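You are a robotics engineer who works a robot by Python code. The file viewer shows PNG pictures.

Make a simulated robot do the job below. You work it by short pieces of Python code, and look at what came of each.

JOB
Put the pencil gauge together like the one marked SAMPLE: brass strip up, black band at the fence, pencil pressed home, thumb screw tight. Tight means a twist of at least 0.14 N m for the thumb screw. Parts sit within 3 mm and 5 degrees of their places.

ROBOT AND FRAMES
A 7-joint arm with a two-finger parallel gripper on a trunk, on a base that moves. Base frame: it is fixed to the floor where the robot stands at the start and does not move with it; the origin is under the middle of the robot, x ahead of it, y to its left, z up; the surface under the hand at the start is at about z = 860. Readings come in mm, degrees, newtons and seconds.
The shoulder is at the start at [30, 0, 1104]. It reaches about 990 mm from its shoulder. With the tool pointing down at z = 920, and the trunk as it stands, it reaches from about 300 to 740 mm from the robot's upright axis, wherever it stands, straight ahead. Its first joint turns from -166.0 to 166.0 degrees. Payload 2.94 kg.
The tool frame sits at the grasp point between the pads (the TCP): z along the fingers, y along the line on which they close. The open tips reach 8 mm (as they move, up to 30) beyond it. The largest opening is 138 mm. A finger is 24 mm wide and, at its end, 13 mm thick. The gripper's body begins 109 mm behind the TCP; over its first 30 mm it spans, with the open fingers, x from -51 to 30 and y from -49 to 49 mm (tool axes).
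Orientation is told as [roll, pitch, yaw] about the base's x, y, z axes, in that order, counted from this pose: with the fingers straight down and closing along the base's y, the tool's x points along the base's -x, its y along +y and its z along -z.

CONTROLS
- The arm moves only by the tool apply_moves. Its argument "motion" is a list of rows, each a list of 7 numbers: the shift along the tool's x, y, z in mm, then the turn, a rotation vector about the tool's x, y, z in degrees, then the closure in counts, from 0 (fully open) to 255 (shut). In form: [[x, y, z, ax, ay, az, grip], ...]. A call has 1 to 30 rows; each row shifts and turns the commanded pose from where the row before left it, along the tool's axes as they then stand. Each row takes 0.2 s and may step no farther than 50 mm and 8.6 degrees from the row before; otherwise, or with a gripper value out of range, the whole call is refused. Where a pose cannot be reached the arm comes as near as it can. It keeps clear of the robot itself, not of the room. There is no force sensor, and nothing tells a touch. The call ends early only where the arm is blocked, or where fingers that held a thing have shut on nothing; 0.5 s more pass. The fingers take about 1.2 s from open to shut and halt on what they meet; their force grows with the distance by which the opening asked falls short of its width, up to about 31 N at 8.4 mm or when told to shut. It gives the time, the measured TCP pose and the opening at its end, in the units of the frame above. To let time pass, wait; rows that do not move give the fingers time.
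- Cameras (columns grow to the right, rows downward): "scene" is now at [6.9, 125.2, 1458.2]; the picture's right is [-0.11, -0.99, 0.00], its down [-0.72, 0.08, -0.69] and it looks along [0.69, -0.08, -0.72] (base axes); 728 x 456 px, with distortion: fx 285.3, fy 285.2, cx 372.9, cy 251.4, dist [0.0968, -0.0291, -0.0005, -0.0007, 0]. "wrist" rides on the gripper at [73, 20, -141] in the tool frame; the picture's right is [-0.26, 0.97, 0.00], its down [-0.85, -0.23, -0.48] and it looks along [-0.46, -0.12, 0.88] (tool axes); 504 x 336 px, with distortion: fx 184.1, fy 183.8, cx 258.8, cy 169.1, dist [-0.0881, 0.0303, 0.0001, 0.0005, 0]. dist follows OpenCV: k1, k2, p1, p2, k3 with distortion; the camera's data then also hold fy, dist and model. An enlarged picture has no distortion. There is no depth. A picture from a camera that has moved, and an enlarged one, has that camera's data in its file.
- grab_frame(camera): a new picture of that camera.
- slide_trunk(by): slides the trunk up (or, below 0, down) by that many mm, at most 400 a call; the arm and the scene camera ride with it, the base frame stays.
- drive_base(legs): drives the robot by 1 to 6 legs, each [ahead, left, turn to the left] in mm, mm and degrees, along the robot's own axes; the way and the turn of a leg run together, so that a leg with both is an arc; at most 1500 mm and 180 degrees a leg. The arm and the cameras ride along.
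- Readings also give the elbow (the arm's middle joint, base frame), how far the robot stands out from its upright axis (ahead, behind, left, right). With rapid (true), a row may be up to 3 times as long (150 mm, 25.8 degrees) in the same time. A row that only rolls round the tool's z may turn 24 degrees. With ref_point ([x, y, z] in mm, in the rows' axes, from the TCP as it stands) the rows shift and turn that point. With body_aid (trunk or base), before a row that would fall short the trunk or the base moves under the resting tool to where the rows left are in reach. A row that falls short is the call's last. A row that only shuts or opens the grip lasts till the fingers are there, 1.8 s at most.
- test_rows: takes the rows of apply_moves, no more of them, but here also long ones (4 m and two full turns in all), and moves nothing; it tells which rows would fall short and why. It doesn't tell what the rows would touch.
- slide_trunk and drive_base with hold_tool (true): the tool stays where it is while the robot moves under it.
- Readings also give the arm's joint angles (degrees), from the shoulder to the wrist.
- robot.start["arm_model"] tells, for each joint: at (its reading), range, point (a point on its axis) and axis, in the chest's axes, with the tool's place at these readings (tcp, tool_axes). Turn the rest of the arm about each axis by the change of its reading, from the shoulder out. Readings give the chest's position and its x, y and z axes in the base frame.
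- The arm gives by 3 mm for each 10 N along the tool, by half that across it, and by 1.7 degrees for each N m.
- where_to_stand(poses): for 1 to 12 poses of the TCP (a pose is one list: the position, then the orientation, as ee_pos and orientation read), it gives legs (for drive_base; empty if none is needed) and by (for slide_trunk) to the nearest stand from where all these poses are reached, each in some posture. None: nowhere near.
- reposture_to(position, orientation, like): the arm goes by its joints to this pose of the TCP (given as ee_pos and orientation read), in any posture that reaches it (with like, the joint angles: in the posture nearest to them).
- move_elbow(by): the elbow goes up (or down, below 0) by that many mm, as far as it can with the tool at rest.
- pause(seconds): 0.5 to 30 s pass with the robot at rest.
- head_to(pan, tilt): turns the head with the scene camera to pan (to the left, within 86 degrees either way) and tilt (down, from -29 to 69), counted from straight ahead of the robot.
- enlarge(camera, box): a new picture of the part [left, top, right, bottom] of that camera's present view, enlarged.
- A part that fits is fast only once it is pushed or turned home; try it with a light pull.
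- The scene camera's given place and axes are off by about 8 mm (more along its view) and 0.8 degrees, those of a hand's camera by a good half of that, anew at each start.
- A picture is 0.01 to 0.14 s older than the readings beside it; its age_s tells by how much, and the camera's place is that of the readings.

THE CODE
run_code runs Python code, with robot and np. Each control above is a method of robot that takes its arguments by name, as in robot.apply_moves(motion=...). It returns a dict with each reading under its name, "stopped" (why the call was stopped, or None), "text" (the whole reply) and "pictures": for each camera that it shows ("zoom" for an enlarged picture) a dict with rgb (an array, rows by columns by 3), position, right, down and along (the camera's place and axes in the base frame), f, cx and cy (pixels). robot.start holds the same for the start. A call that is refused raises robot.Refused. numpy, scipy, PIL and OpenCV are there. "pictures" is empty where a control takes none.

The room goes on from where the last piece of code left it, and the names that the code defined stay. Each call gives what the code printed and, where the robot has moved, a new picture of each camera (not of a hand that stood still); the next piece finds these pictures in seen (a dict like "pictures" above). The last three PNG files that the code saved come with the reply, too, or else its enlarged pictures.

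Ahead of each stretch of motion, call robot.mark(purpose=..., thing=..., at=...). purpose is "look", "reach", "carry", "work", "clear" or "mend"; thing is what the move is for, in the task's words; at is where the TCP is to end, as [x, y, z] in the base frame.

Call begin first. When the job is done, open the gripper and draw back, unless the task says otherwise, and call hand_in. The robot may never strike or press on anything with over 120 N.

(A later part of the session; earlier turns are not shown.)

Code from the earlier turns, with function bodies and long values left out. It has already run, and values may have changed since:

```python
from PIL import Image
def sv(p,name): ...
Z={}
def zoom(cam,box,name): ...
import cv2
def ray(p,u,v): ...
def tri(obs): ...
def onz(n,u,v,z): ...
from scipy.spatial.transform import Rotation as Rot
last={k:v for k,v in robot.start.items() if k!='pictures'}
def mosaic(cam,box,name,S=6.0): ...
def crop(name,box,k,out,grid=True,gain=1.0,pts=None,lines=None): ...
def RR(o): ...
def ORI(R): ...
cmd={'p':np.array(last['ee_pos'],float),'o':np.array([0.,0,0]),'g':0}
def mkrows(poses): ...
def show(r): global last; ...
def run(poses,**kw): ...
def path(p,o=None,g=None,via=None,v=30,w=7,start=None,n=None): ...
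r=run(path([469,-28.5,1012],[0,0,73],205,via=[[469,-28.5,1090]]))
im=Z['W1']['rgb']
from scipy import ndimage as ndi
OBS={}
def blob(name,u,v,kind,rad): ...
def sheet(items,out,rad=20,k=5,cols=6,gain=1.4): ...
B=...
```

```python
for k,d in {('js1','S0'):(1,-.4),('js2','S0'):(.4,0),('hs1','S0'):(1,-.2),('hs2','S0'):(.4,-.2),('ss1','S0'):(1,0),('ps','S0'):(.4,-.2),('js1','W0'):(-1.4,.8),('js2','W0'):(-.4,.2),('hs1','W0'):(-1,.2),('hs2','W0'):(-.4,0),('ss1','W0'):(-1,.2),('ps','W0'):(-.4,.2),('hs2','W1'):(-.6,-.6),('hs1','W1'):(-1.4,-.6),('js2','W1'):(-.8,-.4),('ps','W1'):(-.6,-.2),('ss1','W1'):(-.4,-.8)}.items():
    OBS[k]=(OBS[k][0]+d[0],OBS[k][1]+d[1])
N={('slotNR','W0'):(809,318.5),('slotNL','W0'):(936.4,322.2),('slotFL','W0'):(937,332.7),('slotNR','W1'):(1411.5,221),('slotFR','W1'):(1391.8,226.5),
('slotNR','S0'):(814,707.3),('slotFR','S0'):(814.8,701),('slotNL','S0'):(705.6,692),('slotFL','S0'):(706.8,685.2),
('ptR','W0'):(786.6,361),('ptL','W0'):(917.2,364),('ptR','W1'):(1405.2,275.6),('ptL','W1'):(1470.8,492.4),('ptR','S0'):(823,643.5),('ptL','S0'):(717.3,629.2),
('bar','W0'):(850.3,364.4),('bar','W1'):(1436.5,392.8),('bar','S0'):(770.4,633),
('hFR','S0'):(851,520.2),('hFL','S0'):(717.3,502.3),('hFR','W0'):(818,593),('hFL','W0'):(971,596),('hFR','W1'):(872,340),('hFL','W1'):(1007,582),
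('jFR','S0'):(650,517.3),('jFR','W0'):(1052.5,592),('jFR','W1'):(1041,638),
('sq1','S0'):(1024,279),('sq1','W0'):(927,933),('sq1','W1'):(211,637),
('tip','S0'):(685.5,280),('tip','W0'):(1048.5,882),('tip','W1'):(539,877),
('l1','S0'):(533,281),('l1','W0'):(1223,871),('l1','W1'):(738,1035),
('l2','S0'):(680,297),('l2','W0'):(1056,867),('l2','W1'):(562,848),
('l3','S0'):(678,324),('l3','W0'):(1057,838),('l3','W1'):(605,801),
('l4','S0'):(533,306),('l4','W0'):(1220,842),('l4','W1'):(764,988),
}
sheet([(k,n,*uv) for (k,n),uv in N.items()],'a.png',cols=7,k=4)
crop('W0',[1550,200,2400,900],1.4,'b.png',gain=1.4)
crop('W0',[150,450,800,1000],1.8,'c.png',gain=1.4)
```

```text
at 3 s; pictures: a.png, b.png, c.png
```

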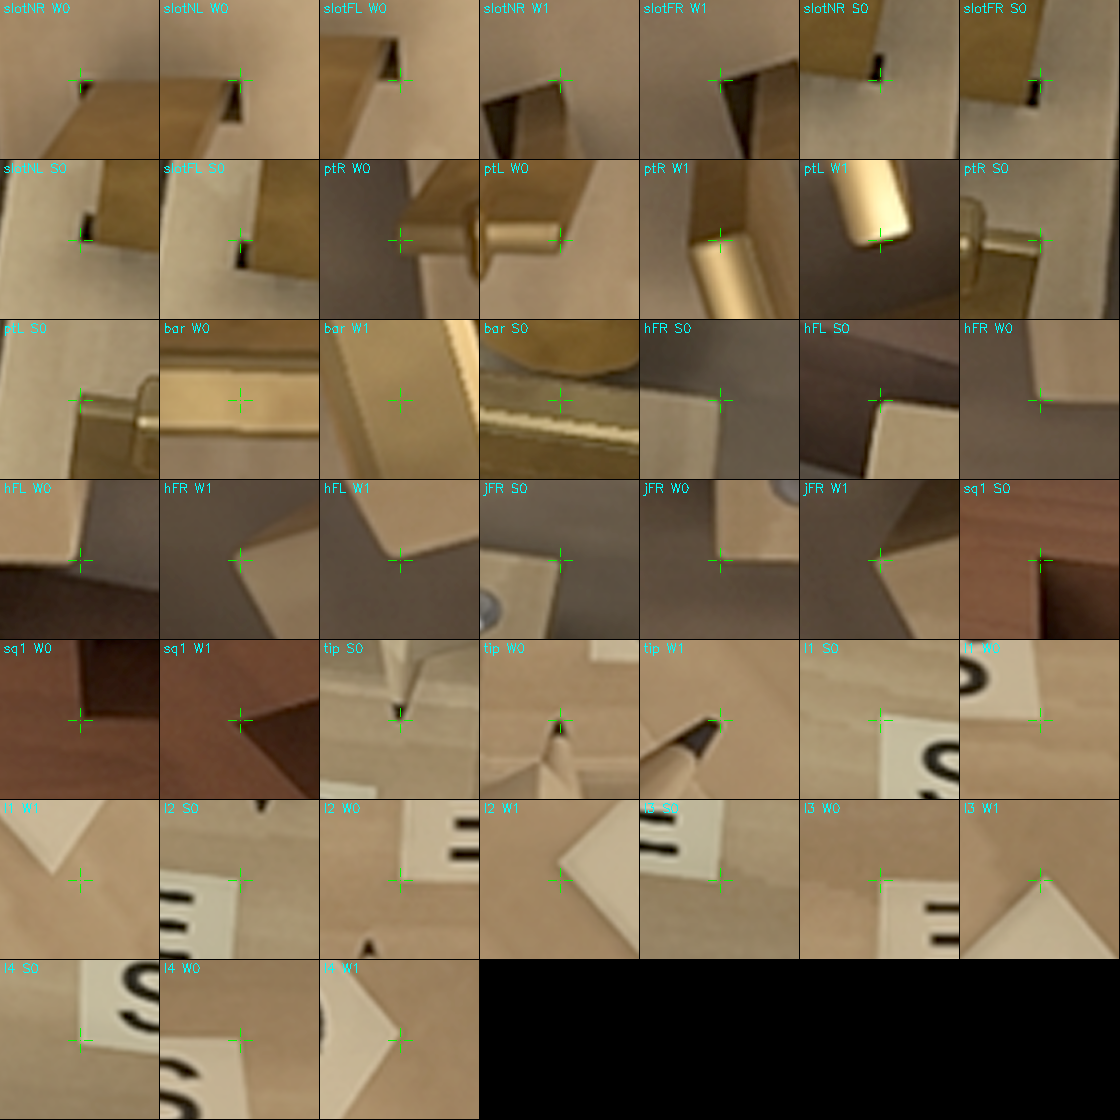

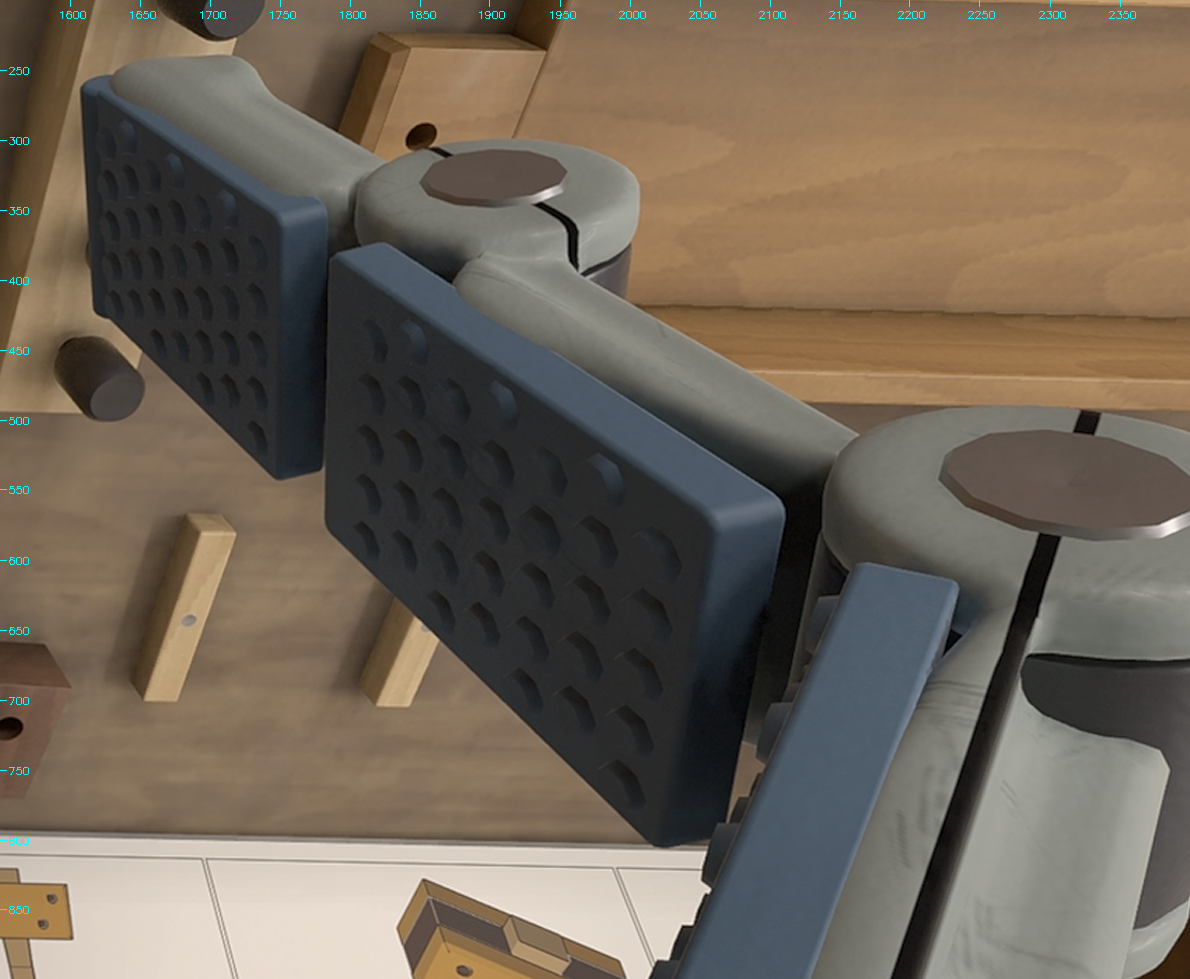

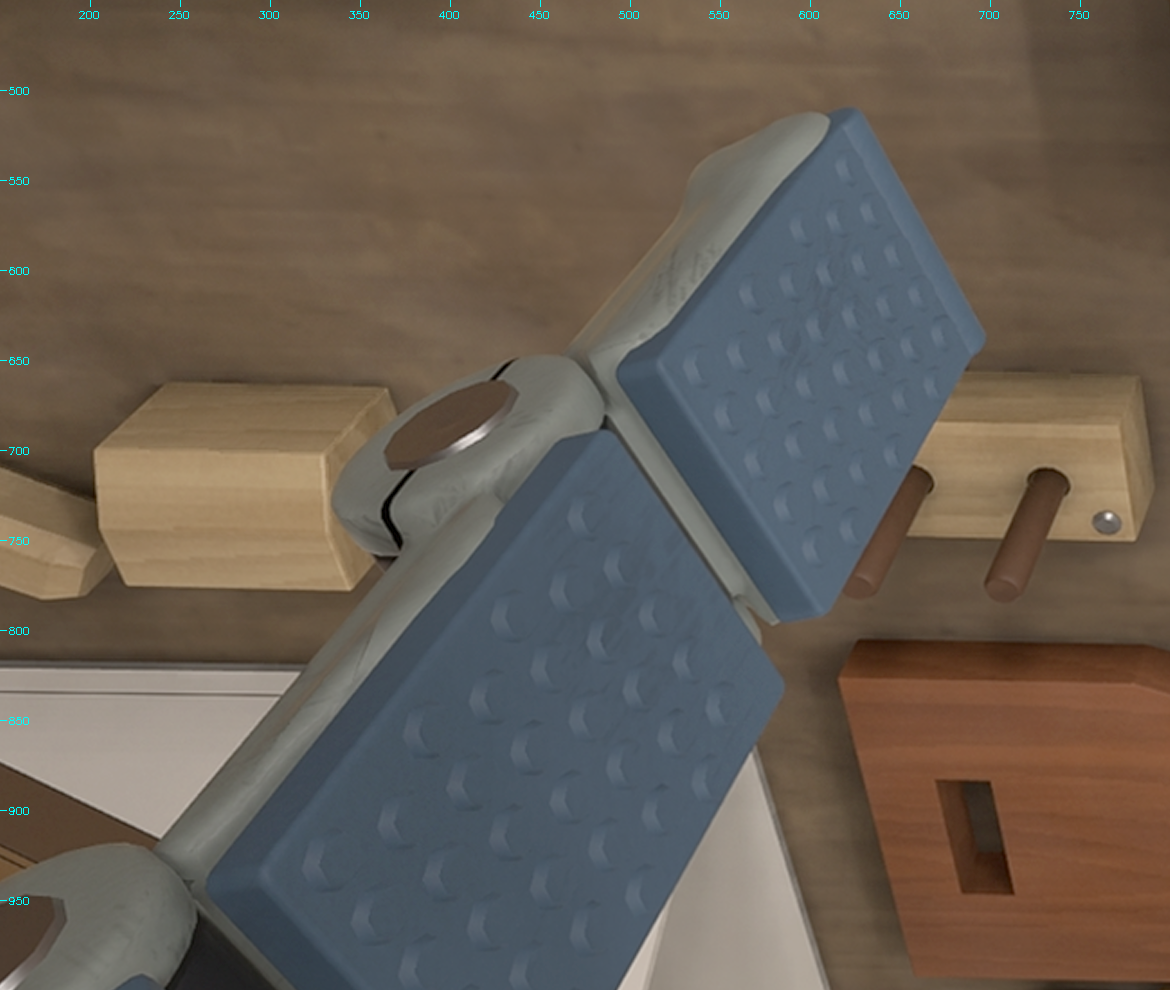

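```python
from scipy.optimize import least_squares
N.pop(('sq1','S0'));
for k,d in {('hFL','W0'):(-.5,.5),('hFR','W1'):(-.8,-1),('hFL','W1'):(-1.5,-.5),('jFR','W0'):(-.8,0),('jFR','W1'):(-1.2,.3),('sq1','W0'):(1,-1.2),('tip','W1'):(-1.5,0),('tip','W0'):(0,.8),('tip','S0'):(0,-.5),('l1','S0'):(0,-1),('l1','W0'):(0,-.7),('l1','W1'):(-7,-1),('l2','S0'):(-.3,0),('l2','W0'):(.3,0),('l2','W1'):(-.5,-4),('l3','S0'):(-.5,0),('l3','W1'):(1,-.5),('l4','S0'):(.2,.3)}.items(): N[k]=(N[k][0]+d[0],N[k][1]+d[1])
OBS.update(N)
FING=[('W0',1,1,1607,258),('W0',-1,1,1616,425),('W0',1,-1,628,510),('W0',-1,-1,699,638),('W1',1,1,1549,411),('W1',1,-1,1379,456)]
CAL={'w':np.zeros(6),'s':np.zeros(6),'im':{}}
def ortho(M):
    U,_,V=np.linalg.svd(M);return U@V
def campose(n,C=None):
    C=C or CAL;p=Z[n]
    if 'Rc' not in p: p['Rc']=ortho(np.array([p['right'],p['down'],p['along']]).T)
    d=C['w' if p['cam']=='wrist' else 's']
    pos=p['position']+p['Rc']@d[:3];Rc=p['Rc']@Rot.from_rotvec(np.radians(d[3:])).as_matrix()
    if n in C['im']:
        e=C['im'][n];Q=Rot.from_rotvec(np.radians(e[3:])).as_matrix();pos=p['ee']+e[:3]+Q@(pos-p['ee']);Rc=Q@Rc
    return pos,Rc
for n in ('W0','W1'):
    pos,Rc=campose(n);R=RR(Z[n]['ori']);print(np.round(R.T@(pos-Z[n]['ee']),2).tolist(),np.round(R.T@Rc,4).tolist())
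RTC=ortho(sum(RR(Z[n]['ori']).T@Z[n]['Rc'] for n in ('W0','W1')));PTC=np.mean([(Z[n]['Rc']@RTC.T).T@(Z[n]['position']-Z[n]['ee']) for n in ('W0','W1')],0)
def toolpose(n,C=None):
    C=C or CAL;p=Z[n];campose(n,C);R=p['Rc']@RTC.T;pos=p['ee'].copy()
    if n in C['im']:
        e=C['im'][n];R=Rot.from_rotvec(np.radians(e[3:])).as_matrix()@R;pos=pos+e[:3]
    return pos,R
def proj(n,X,C=None,pose=None):
    pos,Rc=pose or campose(n,C);c=(np.asarray(X,float)-pos)@Rc;p=Z[n]
    return np.stack([p['f']*c[...,0]/c[...,2]+p['cx'],p['f']*c[...,1]/c[...,2]+p['cy']],-1)
def rayc(n,u,v):
    pos,Rc=campose(n);p=Z[n];d=Rc@np.array([(u-p['cx'])/p['f'],(v-p['cy'])/p['f'],1]);return pos,d/np.linalg.norm(d)
def tri(obs):
    A=np.zeros((3,3));b=np.zeros(3);R=[]
    for n,u,v in obs:
        o,d=rayc(n,u,v);M=np.eye(3)-np.outer(d,d);A+=M;b+=M@o;R.append((o,M))
    X=np.linalg.solve(A,b);return X,np.array([np.linalg.norm(M@(X-o)) for o,M in R])
def onz(n,u,v,z):
    o,d=rayc(n,u,v);return o+d*(z-o[2])/d[2]
LEVEL=[['js1','js2'],['hs1','hs2'],['d1','d2','e2'],['slotNR','slotNL','slotFL','slotFR'],['hFR','hFL'],['l1','l2'],['l3','l4']]
def BA(fw=1.0,verbose=True,sp=0.2,sr=0.08):
    global PT
    names=sorted({k for k,n in OBS if sum(1 for kk,_ in OBS if kk==k)>=2});ims=sorted({n for k,n in OBS if Z[n]['cam']=='wrist'});allim=sorted({n for k,n in OBS})
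    fi=sorted({f[0] for f in FING})
    X0=np.array([tri([(n,*uv) for (kk,n),uv in OBS.items() if kk==k])[0] for k in names])
    ix={k:i for i,k in enumerate(names)}
    per={n:([ix[k] for (k,m) in OBS if m==n and k in ix],np.array([uv for (k,m),uv in OBS.items() if m==n and k in ix])) for n in allim}
    def un(x):
        C={'w':x[:6],'s':x[6:12],'im':{n:x[12+6*i:18+6*i] for i,n in enumerate(ims)}};o=12+6*len(ims)
        return C,x[o:o+2+len(fi)],x[o+2+len(fi):].reshape(-1,3)
    def res(x,det=False):
        C,fp,X=un(x);r=[];D={}
        for n,(ii,uv) in per.items():
            e=proj(n,X[ii],C)-uv;D[n]=e;r.append(e.ravel()/0.6)
        fr=[]
        for n,sx,sy,u,v in FING:
            p,R=toolpose(n,C);fr.append(proj(n,p+R@np.array([sx*fp[0],sy*(Z[n]['gap']/2+fp[1]),fp[2+fi.index(n)]]),C)-(u,v))
        r.append(np.ravel(fr)/2.5*fw)
        r+= [C['w'][:3]/3,C['w'][3:]/0.4,C['s'][:3]/6,C['s'][3:]/0.6,[(fp[0]-12)/.7,(fp[1]-.5)/.5],[(fp[2+i]-(8 if Z[n]['gap']>130 else 29.5))/1.0 for i,n in enumerate(fi)]]
        for n in ims: r+=[C['im'][n][:3]/sp,C['im'][n][3:]/sr]
        for g in LEVEL:
            zz=X[[ix[k] for k in g if k in ix],2];r.append((zz-zz.mean())/0.15)
        return (D,np.array(fr)) if det else np.concatenate(r)
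    x0=np.r_[CAL['w'],CAL['s'],np.zeros(6*len(ims)),12,.5,[8 if Z[n]['gap']>130 else 29.5 for n in fi],X0.ravel()]
    s=least_squares(res,x0,loss='soft_l1',f_scale=2);C,fp,X=un(s.x);CAL.update(C);PT=dict(zip(names,X))
    sd=np.sqrt(np.diag(np.linalg.inv(s.jac.T@s.jac)))
    with np.printoptions(precision=2):
        print('w',C['w'],'+-',sd[:6],'\ns',C['s'],'+-',sd[6:12],'\nfp',fp,'cost',s.cost)
        D,fr=res(s.x,True)
        for n in allim: print(n,'rms %.2f'%np.sqrt((D[n]**2).mean()),C['im'].get(n,''),[(names[i],e.round(1).tolist()) for i,e in zip(per[n][0],D[n]) if np.hypot(*e)>1.5])
        print('finger res',fr.ravel())
        if verbose:
            for k in names: print(k,PT[k],un(sd)[2][ix[k]])
BA(fw=0.0,verbose=False);print(PT['bar']);BA()
```

```text
[74.13, 17.73, -140.03] [[-0.2593, -0.8493, -0.4598], [0.9658, -0.2284, -0.1227], [-0.0008, -0.4759, 0.8795]]
[73.77, 19.61, -143.12] [[-0.2635, -0.8485, -0.4588], [0.9647, -0.2322, -0.1247], [-0.0007, -0.4755, 0.8797]]
w [-0.25  1.88  2.88 -0.26 -0.5   0.26] +- [1.   1.68 2.73 0.11 0.18 0.29] 
s [ 7.9  -4.23 -4.28 -0.17  0.07 -0.55] +- [3.01 2.78 3.12 0.13 0.24 0.25] 
fp [12.   0.5  8.  29.5] cost 14.989196016329219
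S0 rms 0.26  []
W0 rms 0.25 [-0.   -0.01  0.   -0.01  0.01  0.06] []
W1 rms 0.19 [ 0.    0.01 -0.01  0.01 -0.01 -0.08] []
finger res [-17.56 -21.31 -16.47 -31.35  23.32 -32.15  19.57 -34.42  -8.69 -30.14   0.94 -32.71]
[473.  -36.2 956.9]
w [ 0.09 -2.93  9.9  -0.21 -0.49  0.29] +- [0.5  0.54 1.2  0.1  0.14 0.13] 
s [ 7.02  2.51 -0.85 -0.21  0.12 -0.53] +- [1.58 1.57 2.2  0.13 0.13 0.14] 
fp [11.96  0.58  8.72 27.7 ] cost 30.47306280637102
S0 rms 0.28  []
W0 rms 0.25 [-0.05 -0.08  0.08 -0.08 -0.01  0.04] []
W1 rms 0.20 [ 0.05  0.09 -0.07  0.03  0.04 -0.08] []
finger res [ 2.27  3.6   2.46 -2.17  2.95  0.25  2.83  0.24 -6.99 -1.66 -6.31 -2.36]
bar [472.44 -36.44 946.96] [0.35 0.37 1.23]
d1 [644.19 -60.24 883.91] [0.87 0.65 1.63]
d2 [661.2  -87.52 883.91] [0.94 0.71 1.64]
e2 [755.28 163.92 883.91] [1.57 1.12 1.64]
fhole [551.43  54.48 932.83] [0.85 0.5  1.61]
hFL [597.81 -41.2  905.29] [0.7  0.54 1.48]
hFR [ 579.31 -102.01  905.33] [0.68 0.57 1.49]
hs1 [548.06 -34.37 905.91] [0.51 0.47 1.39]
hs2 [534.14 -80.37 905.87] [0.51 0.48 1.4 ]
jFR [626.01 -15.12 872.26] [0.76 0.63 1.56]
js1 [470.23 115.53 872.01] [0.56 0.62 1.48]
js2 [618.11  -2.45 872.04] [0.7  0.62 1.48]
l1 [774.33  27.9  914.49] [1.3  0.94 1.63]
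l2 [751.28 -48.36 914.5 ] [1.2  0.87 1.63]
l3 [750.62 -48.47 897.17] [1.22 0.88 1.69]
l4 [773.96  28.04 897.2 ] [1.32 0.95 1.69]
ps [ 665.93 -170.61  882.67] [1.43 0.97 2.09]
ptL [478.42 -15.35 945.41] [0.34 0.37 1.21]
ptR [465.61 -57.15 945.52] [0.37 0.38 1.27]
slotFL [482.96 -15.38 905.41] [0.44 0.43 1.33]
slotFR [469.32 -60.08 905.4 ] [0.38 0.42 1.32]
slotNL [479.07 -14.2  905.42] [0.44 0.42 1.33]
slotNR [465.29 -58.78 905.45] [0.38 0.42 1.32]
sq1 [ 821.67 -143.77  876.17] [2.12 1.21 2.22]
ss1 [785.94  29.65 930.6 ] [1.34 0.96 1.62]
tip [740.24 -48.17 933.04] [1.23 0.84 1.58]
at 3 s; pictures: none, as the robot has not moved
```

```python
print(r['text'])
print({k:v for k,v in r['pictures']['wrist'].items() if k in('position','age_s')})
g=robot.grab_frame(camera='wrist');print(g.keys(),g['text'],g['pictures']['wrist']['position'],Z['W1']['position'],seen['wrist']['position'])
print(robot.start['pictures']['wrist']['position'],Z['W0']['position'])
print(Z['S0']['position'],Z['S1']['position'],Z['S0']['along'].tolist(),Z['S1']['along'].tolist())
AM=robot.start['arm_model']
def FK(J,chest):
    p=np.array(AM['tcp'],float);R=np.array(AM['tool_axes']).T
    for i in range(6,-1,-1):
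        a=np.array(AM['axis'][i]);Q=Rot.from_rotvec(a/np.linalg.norm(a)*np.radians(J[i]-AM['at'][i])).as_matrix();c=np.array(AM['point'][i]);p=c+Q@(p-c);R=Q@R
    return p+chest,ORI(ortho(R))
with np.printoptions(precision=2):
    print(FK(r['joint angles'],r['chest position']));print(FK(robot.start['joint angles'],r['chest position']))
    for n in ('W0','W1'): print(ORI(Z[n]['Rc']@RTC.T), Z[n]['position']-Z[n]['Rc']@RTC.T@np.array([73,20,-141]))
```

```text
clock: 3.2
ee_pos: [469.3, -28.2, 1010.0]
orientation: [0.1, -0.2, 73.2]
finger_gap: 26.1
joint angles: [-5.7, 15.3, -11.1, 107.5, 3.7, 57.6, -80.2]
elbow: [157.0, 3.9, 1443.6]
joints allow a turn about the tool's z of: [300.0, -100.0]
trunk travel left (down, up): [-324.0, 130.0]
robot x, y, heading: [2.8, -0.6, -0.0]
stands out: [523.0, 283.0, 283.0, 283.0]
chest position: [0.3, -0.0, 1104.0]
chest axes: [[1.0, 0.0, 0.0], [0.0, 1.0, 0.0], [0.0, 0.0, 1.0]]
head pan, tilt: [-6.4, 46.3]
Traceback (most recent call last):
  File "code13", line 3, in <module>
    print({k:v for k,v in r['pictures']['wrist'].items() if k in('position','age_s')})
                          ~~~~~~~~~~~~~^^^^^^^^^
KeyError: 'wrist'
at 3 s; pictures: none, as the robot has not moved
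```

```python
g=robot.grab_frame(camera='wrist');print(g.keys(),g['text'],g['pictures']['wrist']['position'],Z['W1']['position'],seen['wrist']['position'])
print(robot.start['pictures']['wrist']['position'],Z['W0']['position'])
print(Z['S0']['position'],Z['S1']['position'],Z['S0']['along'].tolist(),Z['S1']['along'].tolist())
AM=robot.start['arm_model']
def FK(J,chest):
    p=np.array(AM['tcp'],float);R=np.array(AM['tool_axes']).T
    for i in range(6,-1,-1):
        a=np.array(AM['axis'][i]);Q=Rot.from_rotvec(a/np.linalg.norm(a)*np.radians(J[i]-AM['at'][i])).as_matrix();c=np.array(AM['point'][i]);p=c+Q@(p-c);R=Q@R
    return p+chest,ORI(ortho(R))
with np.printoptions(precision=2):
    print(FK(r['joint angles'],r['chest position']));print(FK(robot.start['joint angles'],r['chest position']))
    for n in ('W0','W1'): print(ORI(Z[n]['Rc']@RTC.T), Z[n]['position']-Z[n]['Rc']@RTC.T@np.array([73,20,-141]))
t=robot.test_rows(motion=[[0,0,1,0,0,0,205]]);print({k:v for k,v in t.items() if k!='pictures'})
```

```text
dict_keys(['stopped', 'text', 'taken', 'pictures']) taken [ 429.3  -93.7 1152.9] [ 429.3  -93.7 1152.9] [ 429.3  -93.7 1152.9]
[ 354.    81.9 1297.3] [ 354.    81.9 1297.3]
[   6.9  125.2 1458.2] [   7.   125.2 1458.1] [0.6862, -0.0774, -0.7233] [0.6861, -0.0773, -0.7234]
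(array([ 468.99,  -28.33, 1011.21]), array([ 0.12, -0.19, 73.19]))
(array([ 427.93,   62.97, 1156.98]), array([-0.07,  0.02, -0.  ]))
[-0.1  -0.01  0.03] [ 427.04   61.68 1156.35]
[ 0.1  -0.19 73.07] [ 469.58  -29.17 1012.1 ]
{'stopped': None, 'text': 'every row is in reach', 'every row is in reach': ''}
at 3 s; pictures: scene, wrist
```

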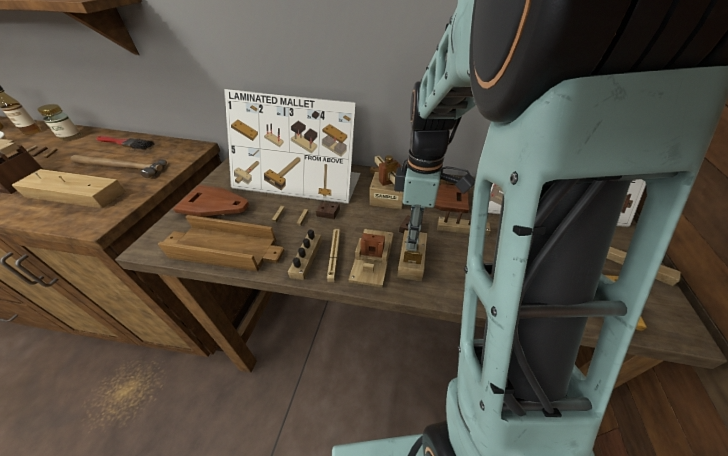

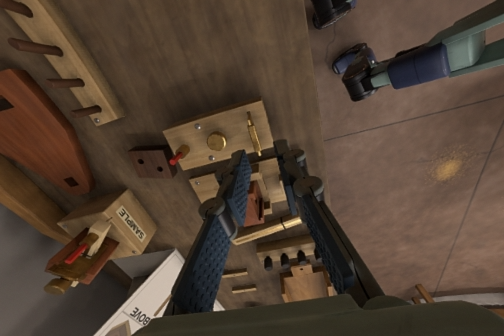

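```python
DISC=[('W0',0,1,1902.9,325.7),('W0',1,1,2315.7,543.6),('W0',0,-1,400.6,685.6),('W0',1,-1,130,995),('W1',0,1,1680,474),('W1',1,1,1760,655),('W1',0,-1,1258,580),('W1',1,-1,1177,783)]
sheet([(f'{a}{b}',n,u,v) for n,a,b,u,v in DISC],'a.png',rad=100,k=2,cols=3,gain=1.6)
```

```text
at 3 s; pictures: a.png
```

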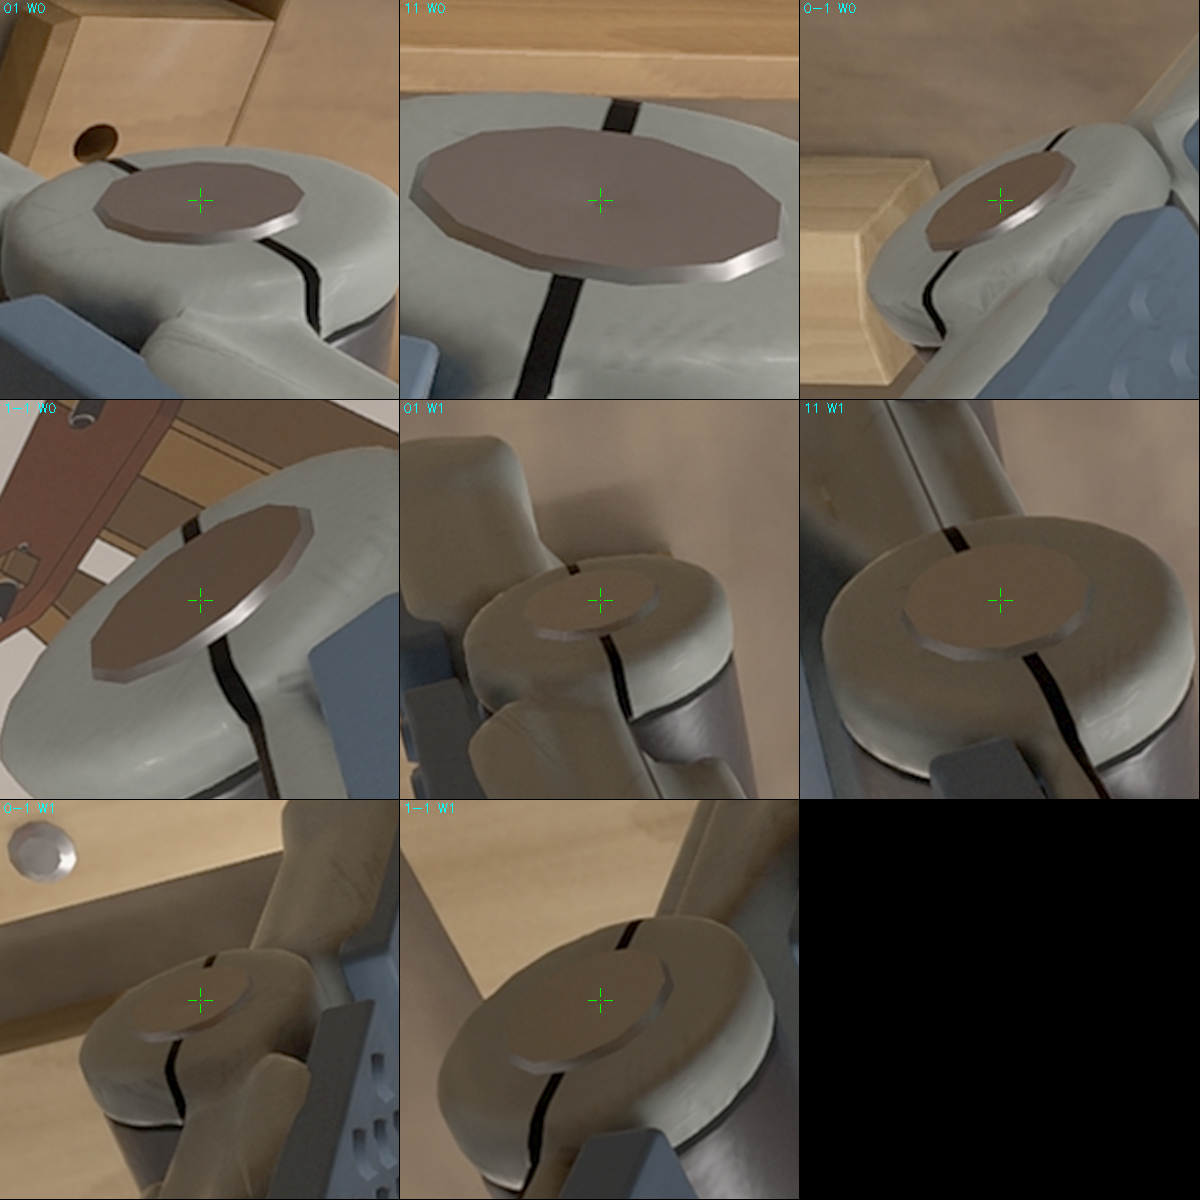

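```python
off=[(0,-1.25),(.5,-1),(-1.5,-1),(-1.75,-6.25),(-4.75,.5),(-2,-2.25),(-4.25,.25),(-7,3)]
DISC=[(n,a,b,u+d[0],v+d[1]-(0.7 if a==0 else 1.4)) for (n,a,b,u,v),d in zip(DISC,off)]
PTC=np.array([73.,20,-141])
def setprior(n,rd):
    p=Z[n];p['Rc']=ortho(np.array([p['right'],p['down'],p['along']]).T)
    fp,fo=FK(rd['joint angles'],rd['chest position'])
    R=ortho(p['Rc']@RTC.T+RR(rd['orientation'])+RR(fo));pc=p['position']-R@PTC
    p['tp']=0.4*np.array(rd['ee_pos'])+0.4*fp+0.2*pc;p['tR']=R;p['rd']=rd;p['cmd']=(cmd['p'].copy(),cmd['o'].copy())
    print(n,'ee',rd['ee_pos'],'fk',fp,'cam',pc,'ori',np.round(ORI(R),2).tolist())
setprior('W0',robot.start);setprior('W1',last)
def toolpose(n,C=None):
    C=C or CAL;p=Z[n];e=C['im'].get(n,np.zeros(6))
    return p['tp']+e[:3],Rot.from_rotvec(np.radians(e[3:])).as_matrix()@p['tR']
SR=ortho(np.array([Z['S0']['right'],Z['S0']['down'],Z['S0']['along']]).T)
def campose(n,C=None):
    C=C or CAL;p=Z[n]
    if p['cam']=='wrist':
        tp,R=toolpose(n,C);pos=tp+R@PTC;Rc=R@RTC;d=C['w']
    else: pos=Z['S0']['position'];Rc=SR;d=C['s']
    return pos+Rc@d[:3],Rc@Rot.from_rotvec(np.radians(d[3:])).as_matrix()
def BA(fw=1.0,verbose=True,sp=0.5,sr=0.08):
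    global PT,FP
    names=sorted({k for k,n in OBS if sum(1 for kk,_ in OBS if kk==k)>=2});ims=sorted({n for k,n in OBS if Z[n]['cam']=='wrist'});allim=sorted({n for k,n in OBS})
    fi=sorted({f[0] for f in FING+DISC})
    X0=np.array([tri([(n,*uv) for (kk,n),uv in OBS.items() if kk==k])[0] for k in names])
    ix={k:i for i,k in enumerate(names)}
    per={n:([ix[k] for (k,m) in OBS if m==n and k in ix],np.array([uv for (k,m),uv in OBS.items() if m==n and k in ix])) for n in allim}
    def un(x):
        C={'w':x[:6],'s':x[6:12],'im':{n:x[12+6*i:18+6*i] for i,n in enumerate(ims)}};o=12+6*len(ims)
        return C,x[o:o+8+len(fi)],x[o+8+len(fi):].reshape(-1,3)
    def res(x,det=False):
        C,fp,X=un(x);r=[];D={};ps={n:campose(n,C) for n in allim};tp={n:toolpose(n,C) for n in fi}
        for n,(ii,uv) in per.items():
            e=proj(n,X[ii],pose=ps[n])-uv;D[n]=e;r.append(e.ravel()/0.5)
        fr=[]
        for n,sx,sy,u,v in FING:
            p,R=tp[n];fr.append(proj(n,p+R@np.array([sx*fp[0],sy*(Z[n]['gap']/2+fp[1]),fp[8+fi.index(n)]]),pose=ps[n])-(u,v))
        r.append(np.ravel(fr)/3*fw);dr=[]
        for n,a,sy,u,v in DISC:
            p,R=tp[n];q=fp[2+3*a:5+3*a];dr.append(proj(n,p+R@np.array([q[0],sy*(Z[n]['gap']/2+q[1]),fp[8+fi.index(n)]-q[2]]),pose=ps[n])-(u,v))
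        r.append(np.ravel(dr)/1.5*fw)
        r+= [C['w'][:3]/[3,3,6],C['w'][3:]/0.4,C['s'][:3]/[6,6,10],C['s'][3:]/0.6,[(fp[0]-12)/.5,(fp[1]-.5)/.5],(fp[2:8]-[14,12,35,17,14,75])/10,[(fp[8+i]-(8 if Z[n]['gap']>130 else 29))/(0.4 if Z[n]['gap']>130 else 2) for i,n in enumerate(fi)]]
        for n in ims: r+=[C['im'][n][:3]/sp,C['im'][n][3:]/sr]
        for g in LEVEL:
            zz=X[[ix[k] for k in g if k in ix],2];r.append((zz-zz.mean())/0.15)
        return (D,np.array(fr),np.array(dr)) if det else np.concatenate(r)
    x0=np.r_[CAL['w'],CAL['s'],np.zeros(6*len(ims)),12,.5,[14,12,35,17,14,75],[8 if Z[n]['gap']>130 else 29 for n in fi],X0.ravel()]
    s=least_squares(res,x0,loss='soft_l1',f_scale=2);C,fp,X=un(s.x);C['im']={**CAL['im'],**C['im']};CAL.update(C);PT=dict(zip(names,X));FP=fp
    sd=np.sqrt(np.diag(np.linalg.inv(s.jac.T@s.jac)))
    with np.printoptions(precision=2):
        print('w',C['w'],'+-',sd[:6],'\ns',C['s'],'+-',sd[6:12],'\nfp',fp,'cost',s.cost)
        D,fr,dr=res(s.x,True)
        for n in allim: print(n,'rms %.2f'%np.sqrt((D[n]**2).mean()),C['im'].get(n,''),[(names[i],e.round(1).tolist()) for i,e in zip(per[n][0],D[n]) if np.hypot(*e)>1.5])
        print('finger res',fr.ravel(),'\ndisc res',dr.ravel())
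        if verbose:
            for k in names: print(k,PT[k],un(sd)[2][ix[k]])
CAL['im']={}
BA()
```

```text
W0 ee [428.1, 63.8, 1157.3] fk [ 427.9   63.  1157. ] cam [ 427.    61.6 1156.3] ori [-0.09, 0.0, -0.03]
W1 ee [469.3, -28.2, 1010.0] fk [ 469.   -28.3 1011.2] cam [ 469.5  -29.1 1012.1] ori [0.11, -0.19, 73.15]
w [-1.74 -3.55 10.13 -0.25 -0.54  0.3 ] +- [0.27 0.38 0.83 0.1  0.08 0.05] 
s [ 7.49  2.97 -2.7  -0.22  0.08 -0.52] +- [1.29 1.42 2.23 0.11 0.11 0.1 ] 
fp [12.04  0.52 13.7  14.13 36.7  13.8  15.08 76.92  7.93 29.27] cost 24.657451004798556
S0 rms 0.25  []
W0 rms 0.26 [ 0.27  0.16 -0.04  0.01 -0.    0.14] []
W1 rms 0.19 [-0.24 -0.11  0.05  0.01 -0.   -0.15] []
finger res [ 0.04  2.84  0.54 -1.6  -0.17  0.14  0.53  1.01  0.77 -1.88  1.05 -2.46] 
disc res [ 0.33  0.61 -0.55 -0.64  0.24 -0.51 -0.51  0.53 -0.31  0.1   0.42  0.48 -0.54 -0.3   0.25 -0.03]
bar [473.44 -37.08 944.94] [0.53 0.48 1.16]
d1 [646.17 -60.91 881.44] [1.11 0.66 1.49]
d2 [663.26 -88.33 881.45] [1.18 0.72 1.5 ]
e2 [758.09 164.62 881.45] [1.68 1.09 1.5 ]
fhole [552.86  54.4  930.75] [0.91 0.57 1.46]
hFL [599.43 -41.8  903.05] [0.93 0.59 1.37]
hFR [ 580.78 -102.87  903.12] [0.88 0.66 1.38]
hs1 [549.44 -34.95 903.67] [0.74 0.54 1.32]
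hs2 [535.42 -81.14 903.64] [0.71 0.59 1.32]
jFR [627.98 -15.56 869.64] [1.01 0.63 1.48]
js1 [471.23 115.85 869.47] [0.62 0.69 1.44]
js2 [619.99  -2.83 869.5 ] [0.97 0.63 1.44]
l1 [777.29  27.73 912.09] [1.6  0.82 1.45]
l2 [754.01 -48.98 912.11] [1.51 0.77 1.45]
l3 [753.39 -49.09 894.66] [1.52 0.78 1.52]
l4 [776.95  27.88 894.69] [1.61 0.83 1.52]
ps [ 667.87 -171.77  880.32] [1.49 1.   1.81]
ptL [479.46 -15.89 943.31] [0.53 0.47 1.14]
ptR [466.56 -57.86 943.54] [0.53 0.5  1.19]
slotFL [484.   -15.86 903.13] [0.6  0.51 1.29]
slotFR [470.38 -60.76 903.1 ] [0.55 0.53 1.29]
slotNL [480.08 -14.67 903.14] [0.6  0.5  1.29]
slotNR [466.3  -59.47 903.18] [0.54 0.53 1.29]
sq1 [ 824.82 -144.94  873.64] [2.26 1.07 1.91]
ss1 [788.97  29.49 928.3 ] [1.64 0.83 1.42]
tip [742.84 -48.8  930.77] [1.5  0.75 1.38]
at 3 s; pictures: none, as the robot has not moved
```

```python
crop('W1',[80,860,620,1400],2.2,'a.png',gain=1.5)
crop('S0',[525,45,735,290],5,'b.png',gain=1.5)
crop('W0',[1000,870,1270,1170],4,'c.png',gain=1.5)
```

```text
at 3 s; pictures: a.png, b.png, c.png
```

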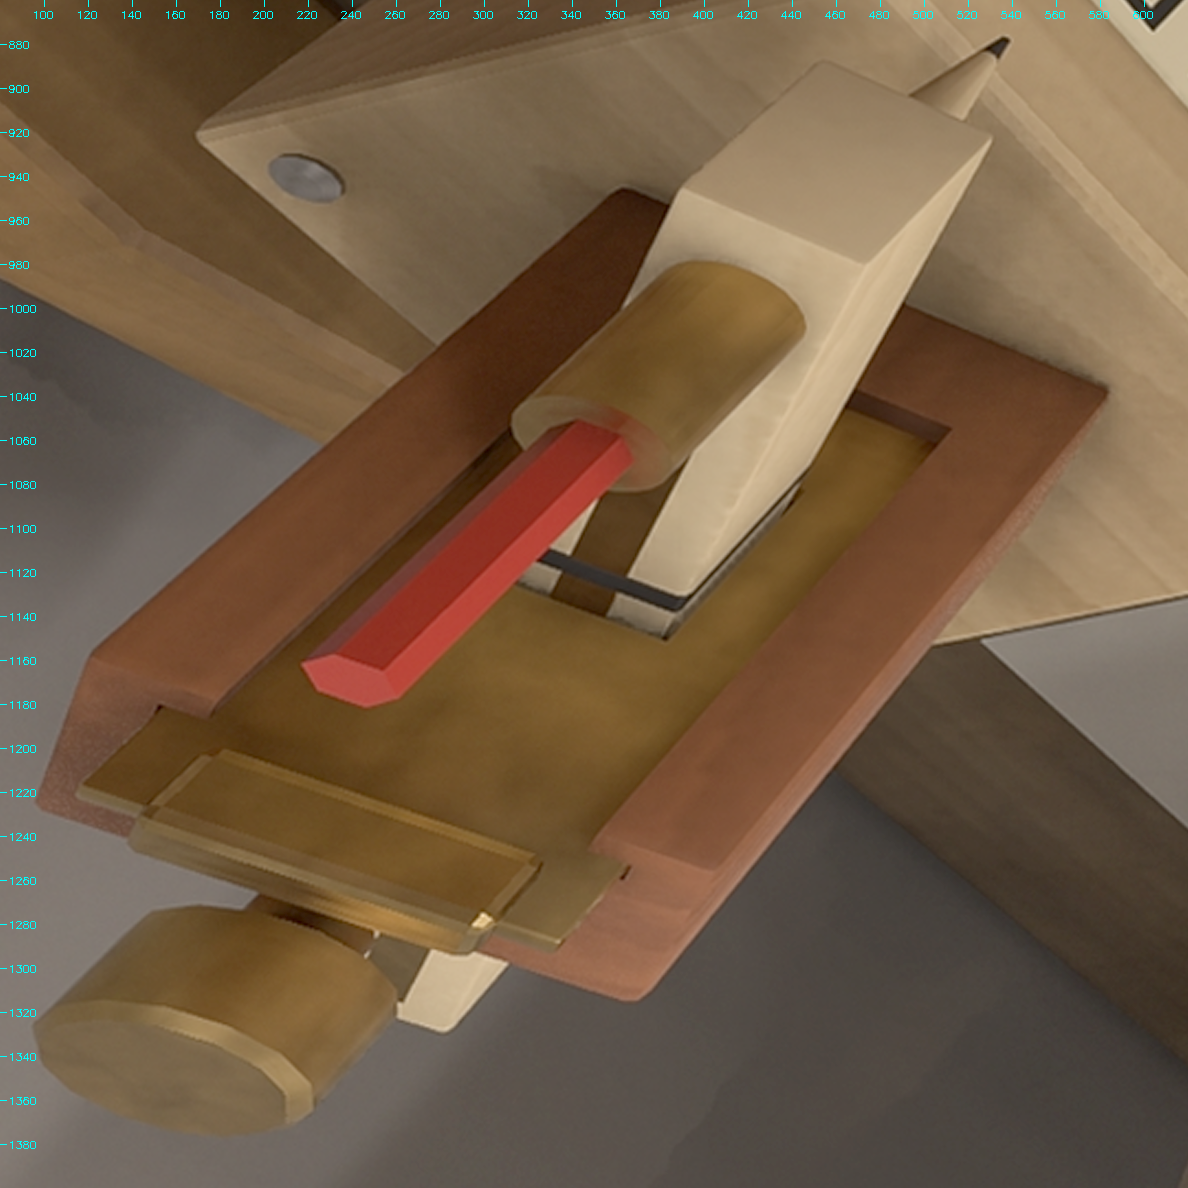

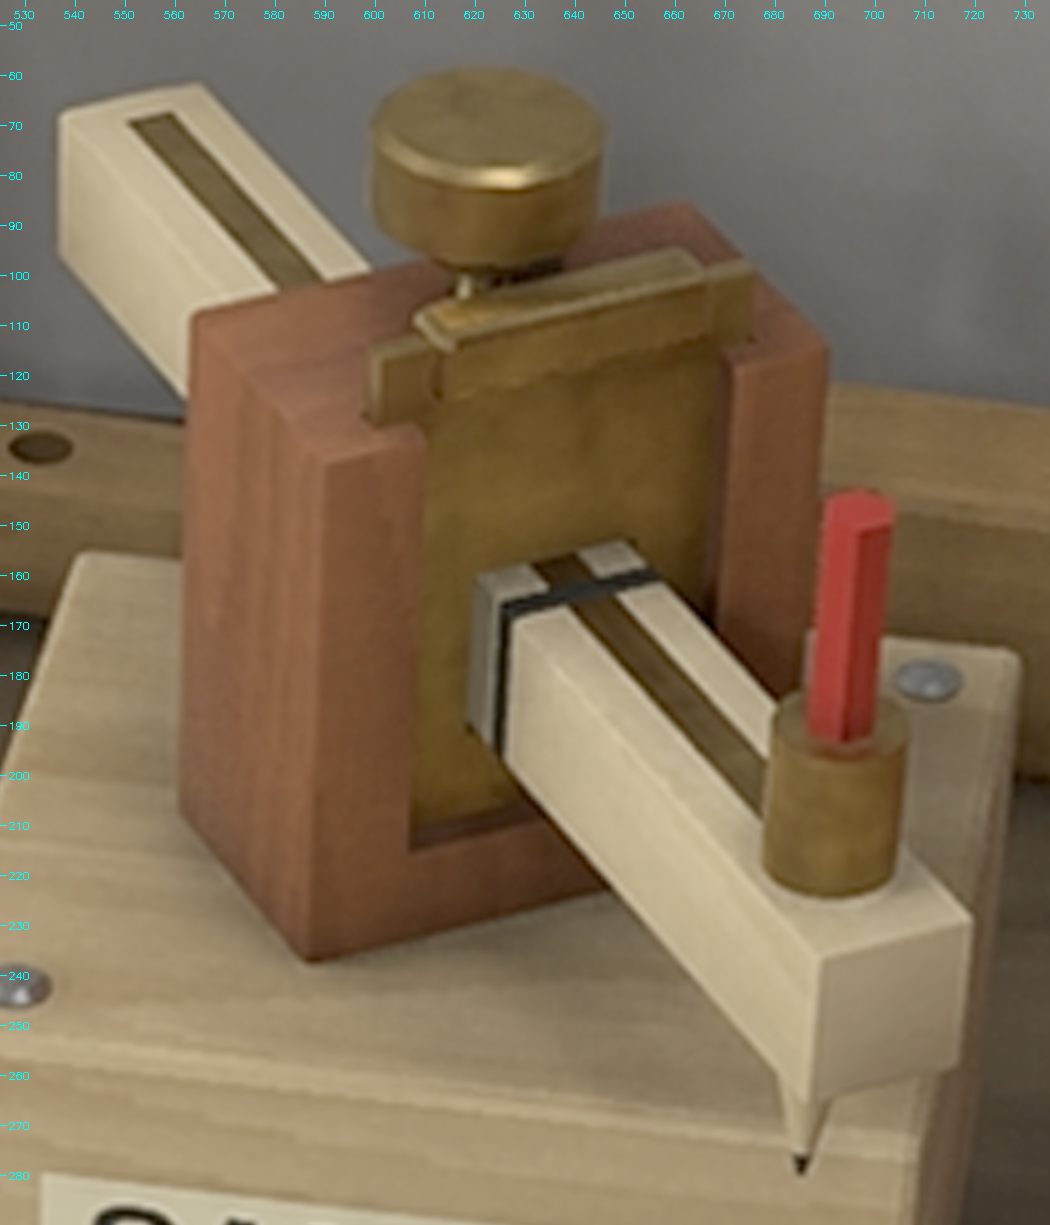

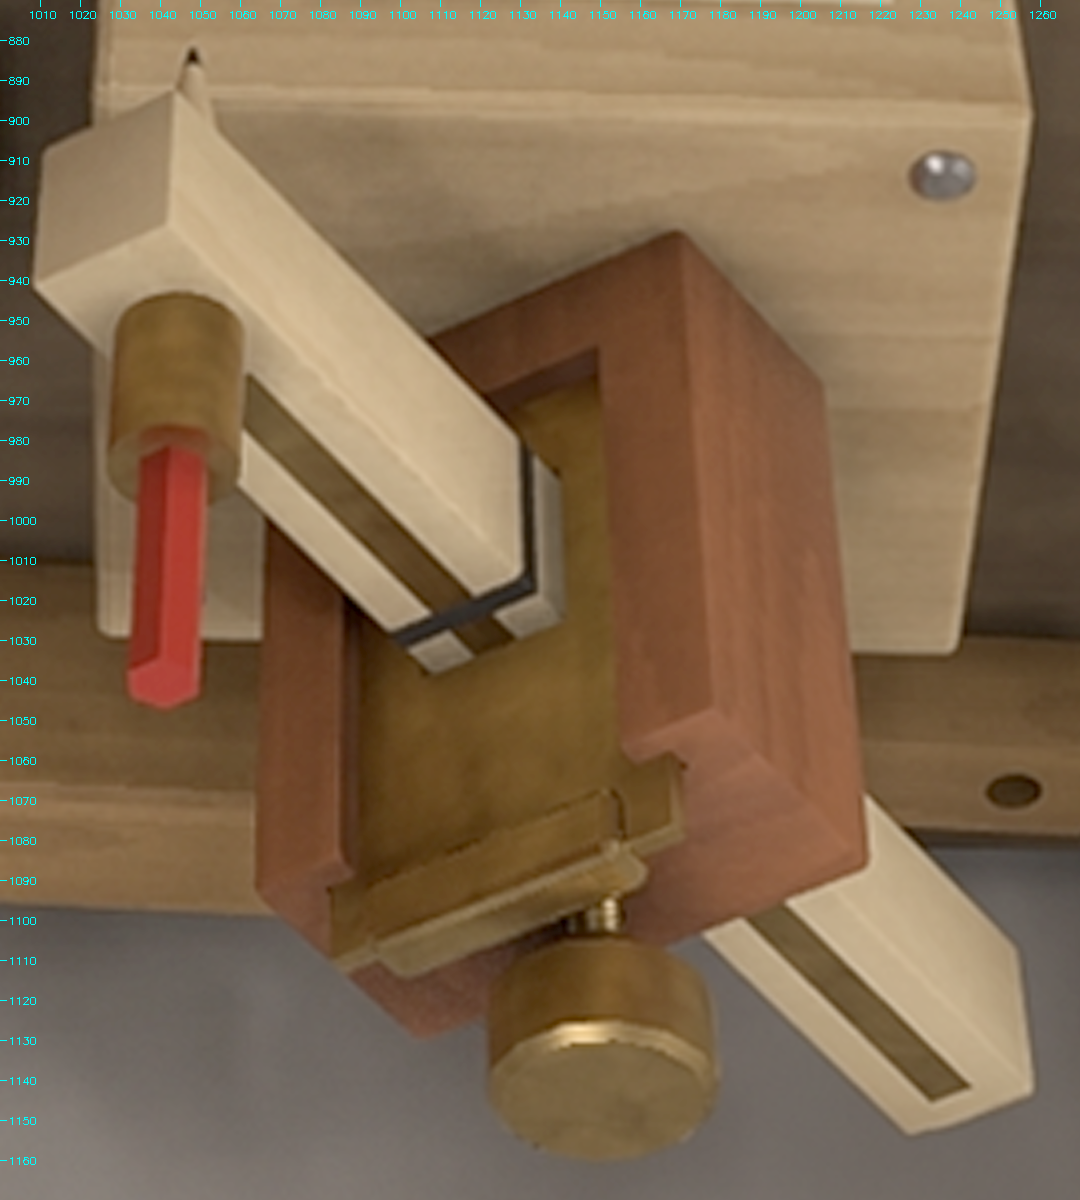

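```python
w1=lambda x,y:('W1',80+x/2.2,860+y/2.2); s0=lambda x,y:('S0',525+x/5,45+y/5); w0=lambda x,y:('W0',1000+x/4,870+y/4)
SM={'topNL':[w1(716,868),s0(324,463),w0(714,707)],'topNR':[w1(90,655),s0(830,345),w0(254,891)],'topFL':[w1(640,1004),s0(191,316),w0(870,864)],'topFR':[w1(34,806),s0(688,200),w0(417,1040)],
'botNL':[w1(1109,391),s0(311,965),w0(681,229)],'floorL':[w1(952,429),s0(410,853),w0(599,346)],
'plateTL':[w1(558,947),s0(374,349),w0(683,833)],'plateTR':[w1(77,797),s0(752,266),w0(335,966)],
'bandTL':[w1(683,603),s0(505,611),w0(528,584)],'plateHoleTL':[w1(667,639),s0(477,574),w0(563,620)],
'endTL':[w1(864,265),s0(820,961),w0(172,221)],'endTR':[w1(682,186),s0(971,917),w0(33,286)],'endBL':[w1(992,137),s0(810,1106),w0(177,90)],
'pentop':[w1(353,681),s0(859,510),w0(164,685)],'screwtop':[w1(163,1078),s0(488,118),w0(602,1100)],'tip':[w1(1006,39),s0(801,1172),w0(193,50)],
'colltop':[w1(593,443),s0(840,722),w0(174,468)]}
SX={k:tri(o) for k,o in SM.items()}
v=SX['topNL'][0]-SX['topNR'][0]+SX['topFL'][0]-SX['topFR'][0];v[2]=0;v/=np.linalg.norm(v);u=np.array([v[1],-v[0],0]);O=(SX['topNL'][0]+SX['topNR'][0])/2
for k,(X,e) in SX.items(): print(k,np.array([u,v,[0,0,1]])@(X-O),e)
crop('W0',[1040,220,1300,520],4,'a.png',gain=1.4)
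crop('W1',[1340,520,1640,940],2.8,'b.png',gain=1.4)
```

```text
topNL [ 0.4 29.5 -0.3] [0.2 0.1 0.1]
topNR [ -0.4 -29.5   0.3] [0.1 0.1 0.1]
topFL [31.4 30.4  0.8] [0.1 0.1 0.2]
topFR [ 32.1 -29.3   0.6] [0.1 0.1 0.1]
botNL [ -0.4  29.5 -60.7] [0.1 0.3 0.3]
floorL [ -1.1  18.2 -49. ] [0.1 0.1 0.1]
plateTL [ 5.1 22.   8.6] [0.3 0.2 0.1]
plateTR [  3.  -21.    9.8] [0.  0.1 0.1]
bandTL [ -3.3   9.1 -20.5] [0.2 0.2 0.2]
plateHoleTL [  2.8   9.6 -19.5] [0.3 0.2 0.1]
endTL [-73.4   8.7 -21.1] [0.2 0.1 0.2]
endTR [-73.6  -8.8 -20.7] [0.2 0.3 0.2]
endBL [-74.    8.9 -37.9] [0.1 0.3 0.2]
pentop [-58.9   0.1  20. ] [0.2 0.1 0.2]
screwtop [23.3  0.1 20.9] [0.  0.2 0.2]
tip [-59.3   0.2 -58.2] [0.1 0.1 0.1]
colltop [-58.8   0.   -4.2] [0.1 0.1 0.1]
at 3 s; pictures: a.png, b.png
```

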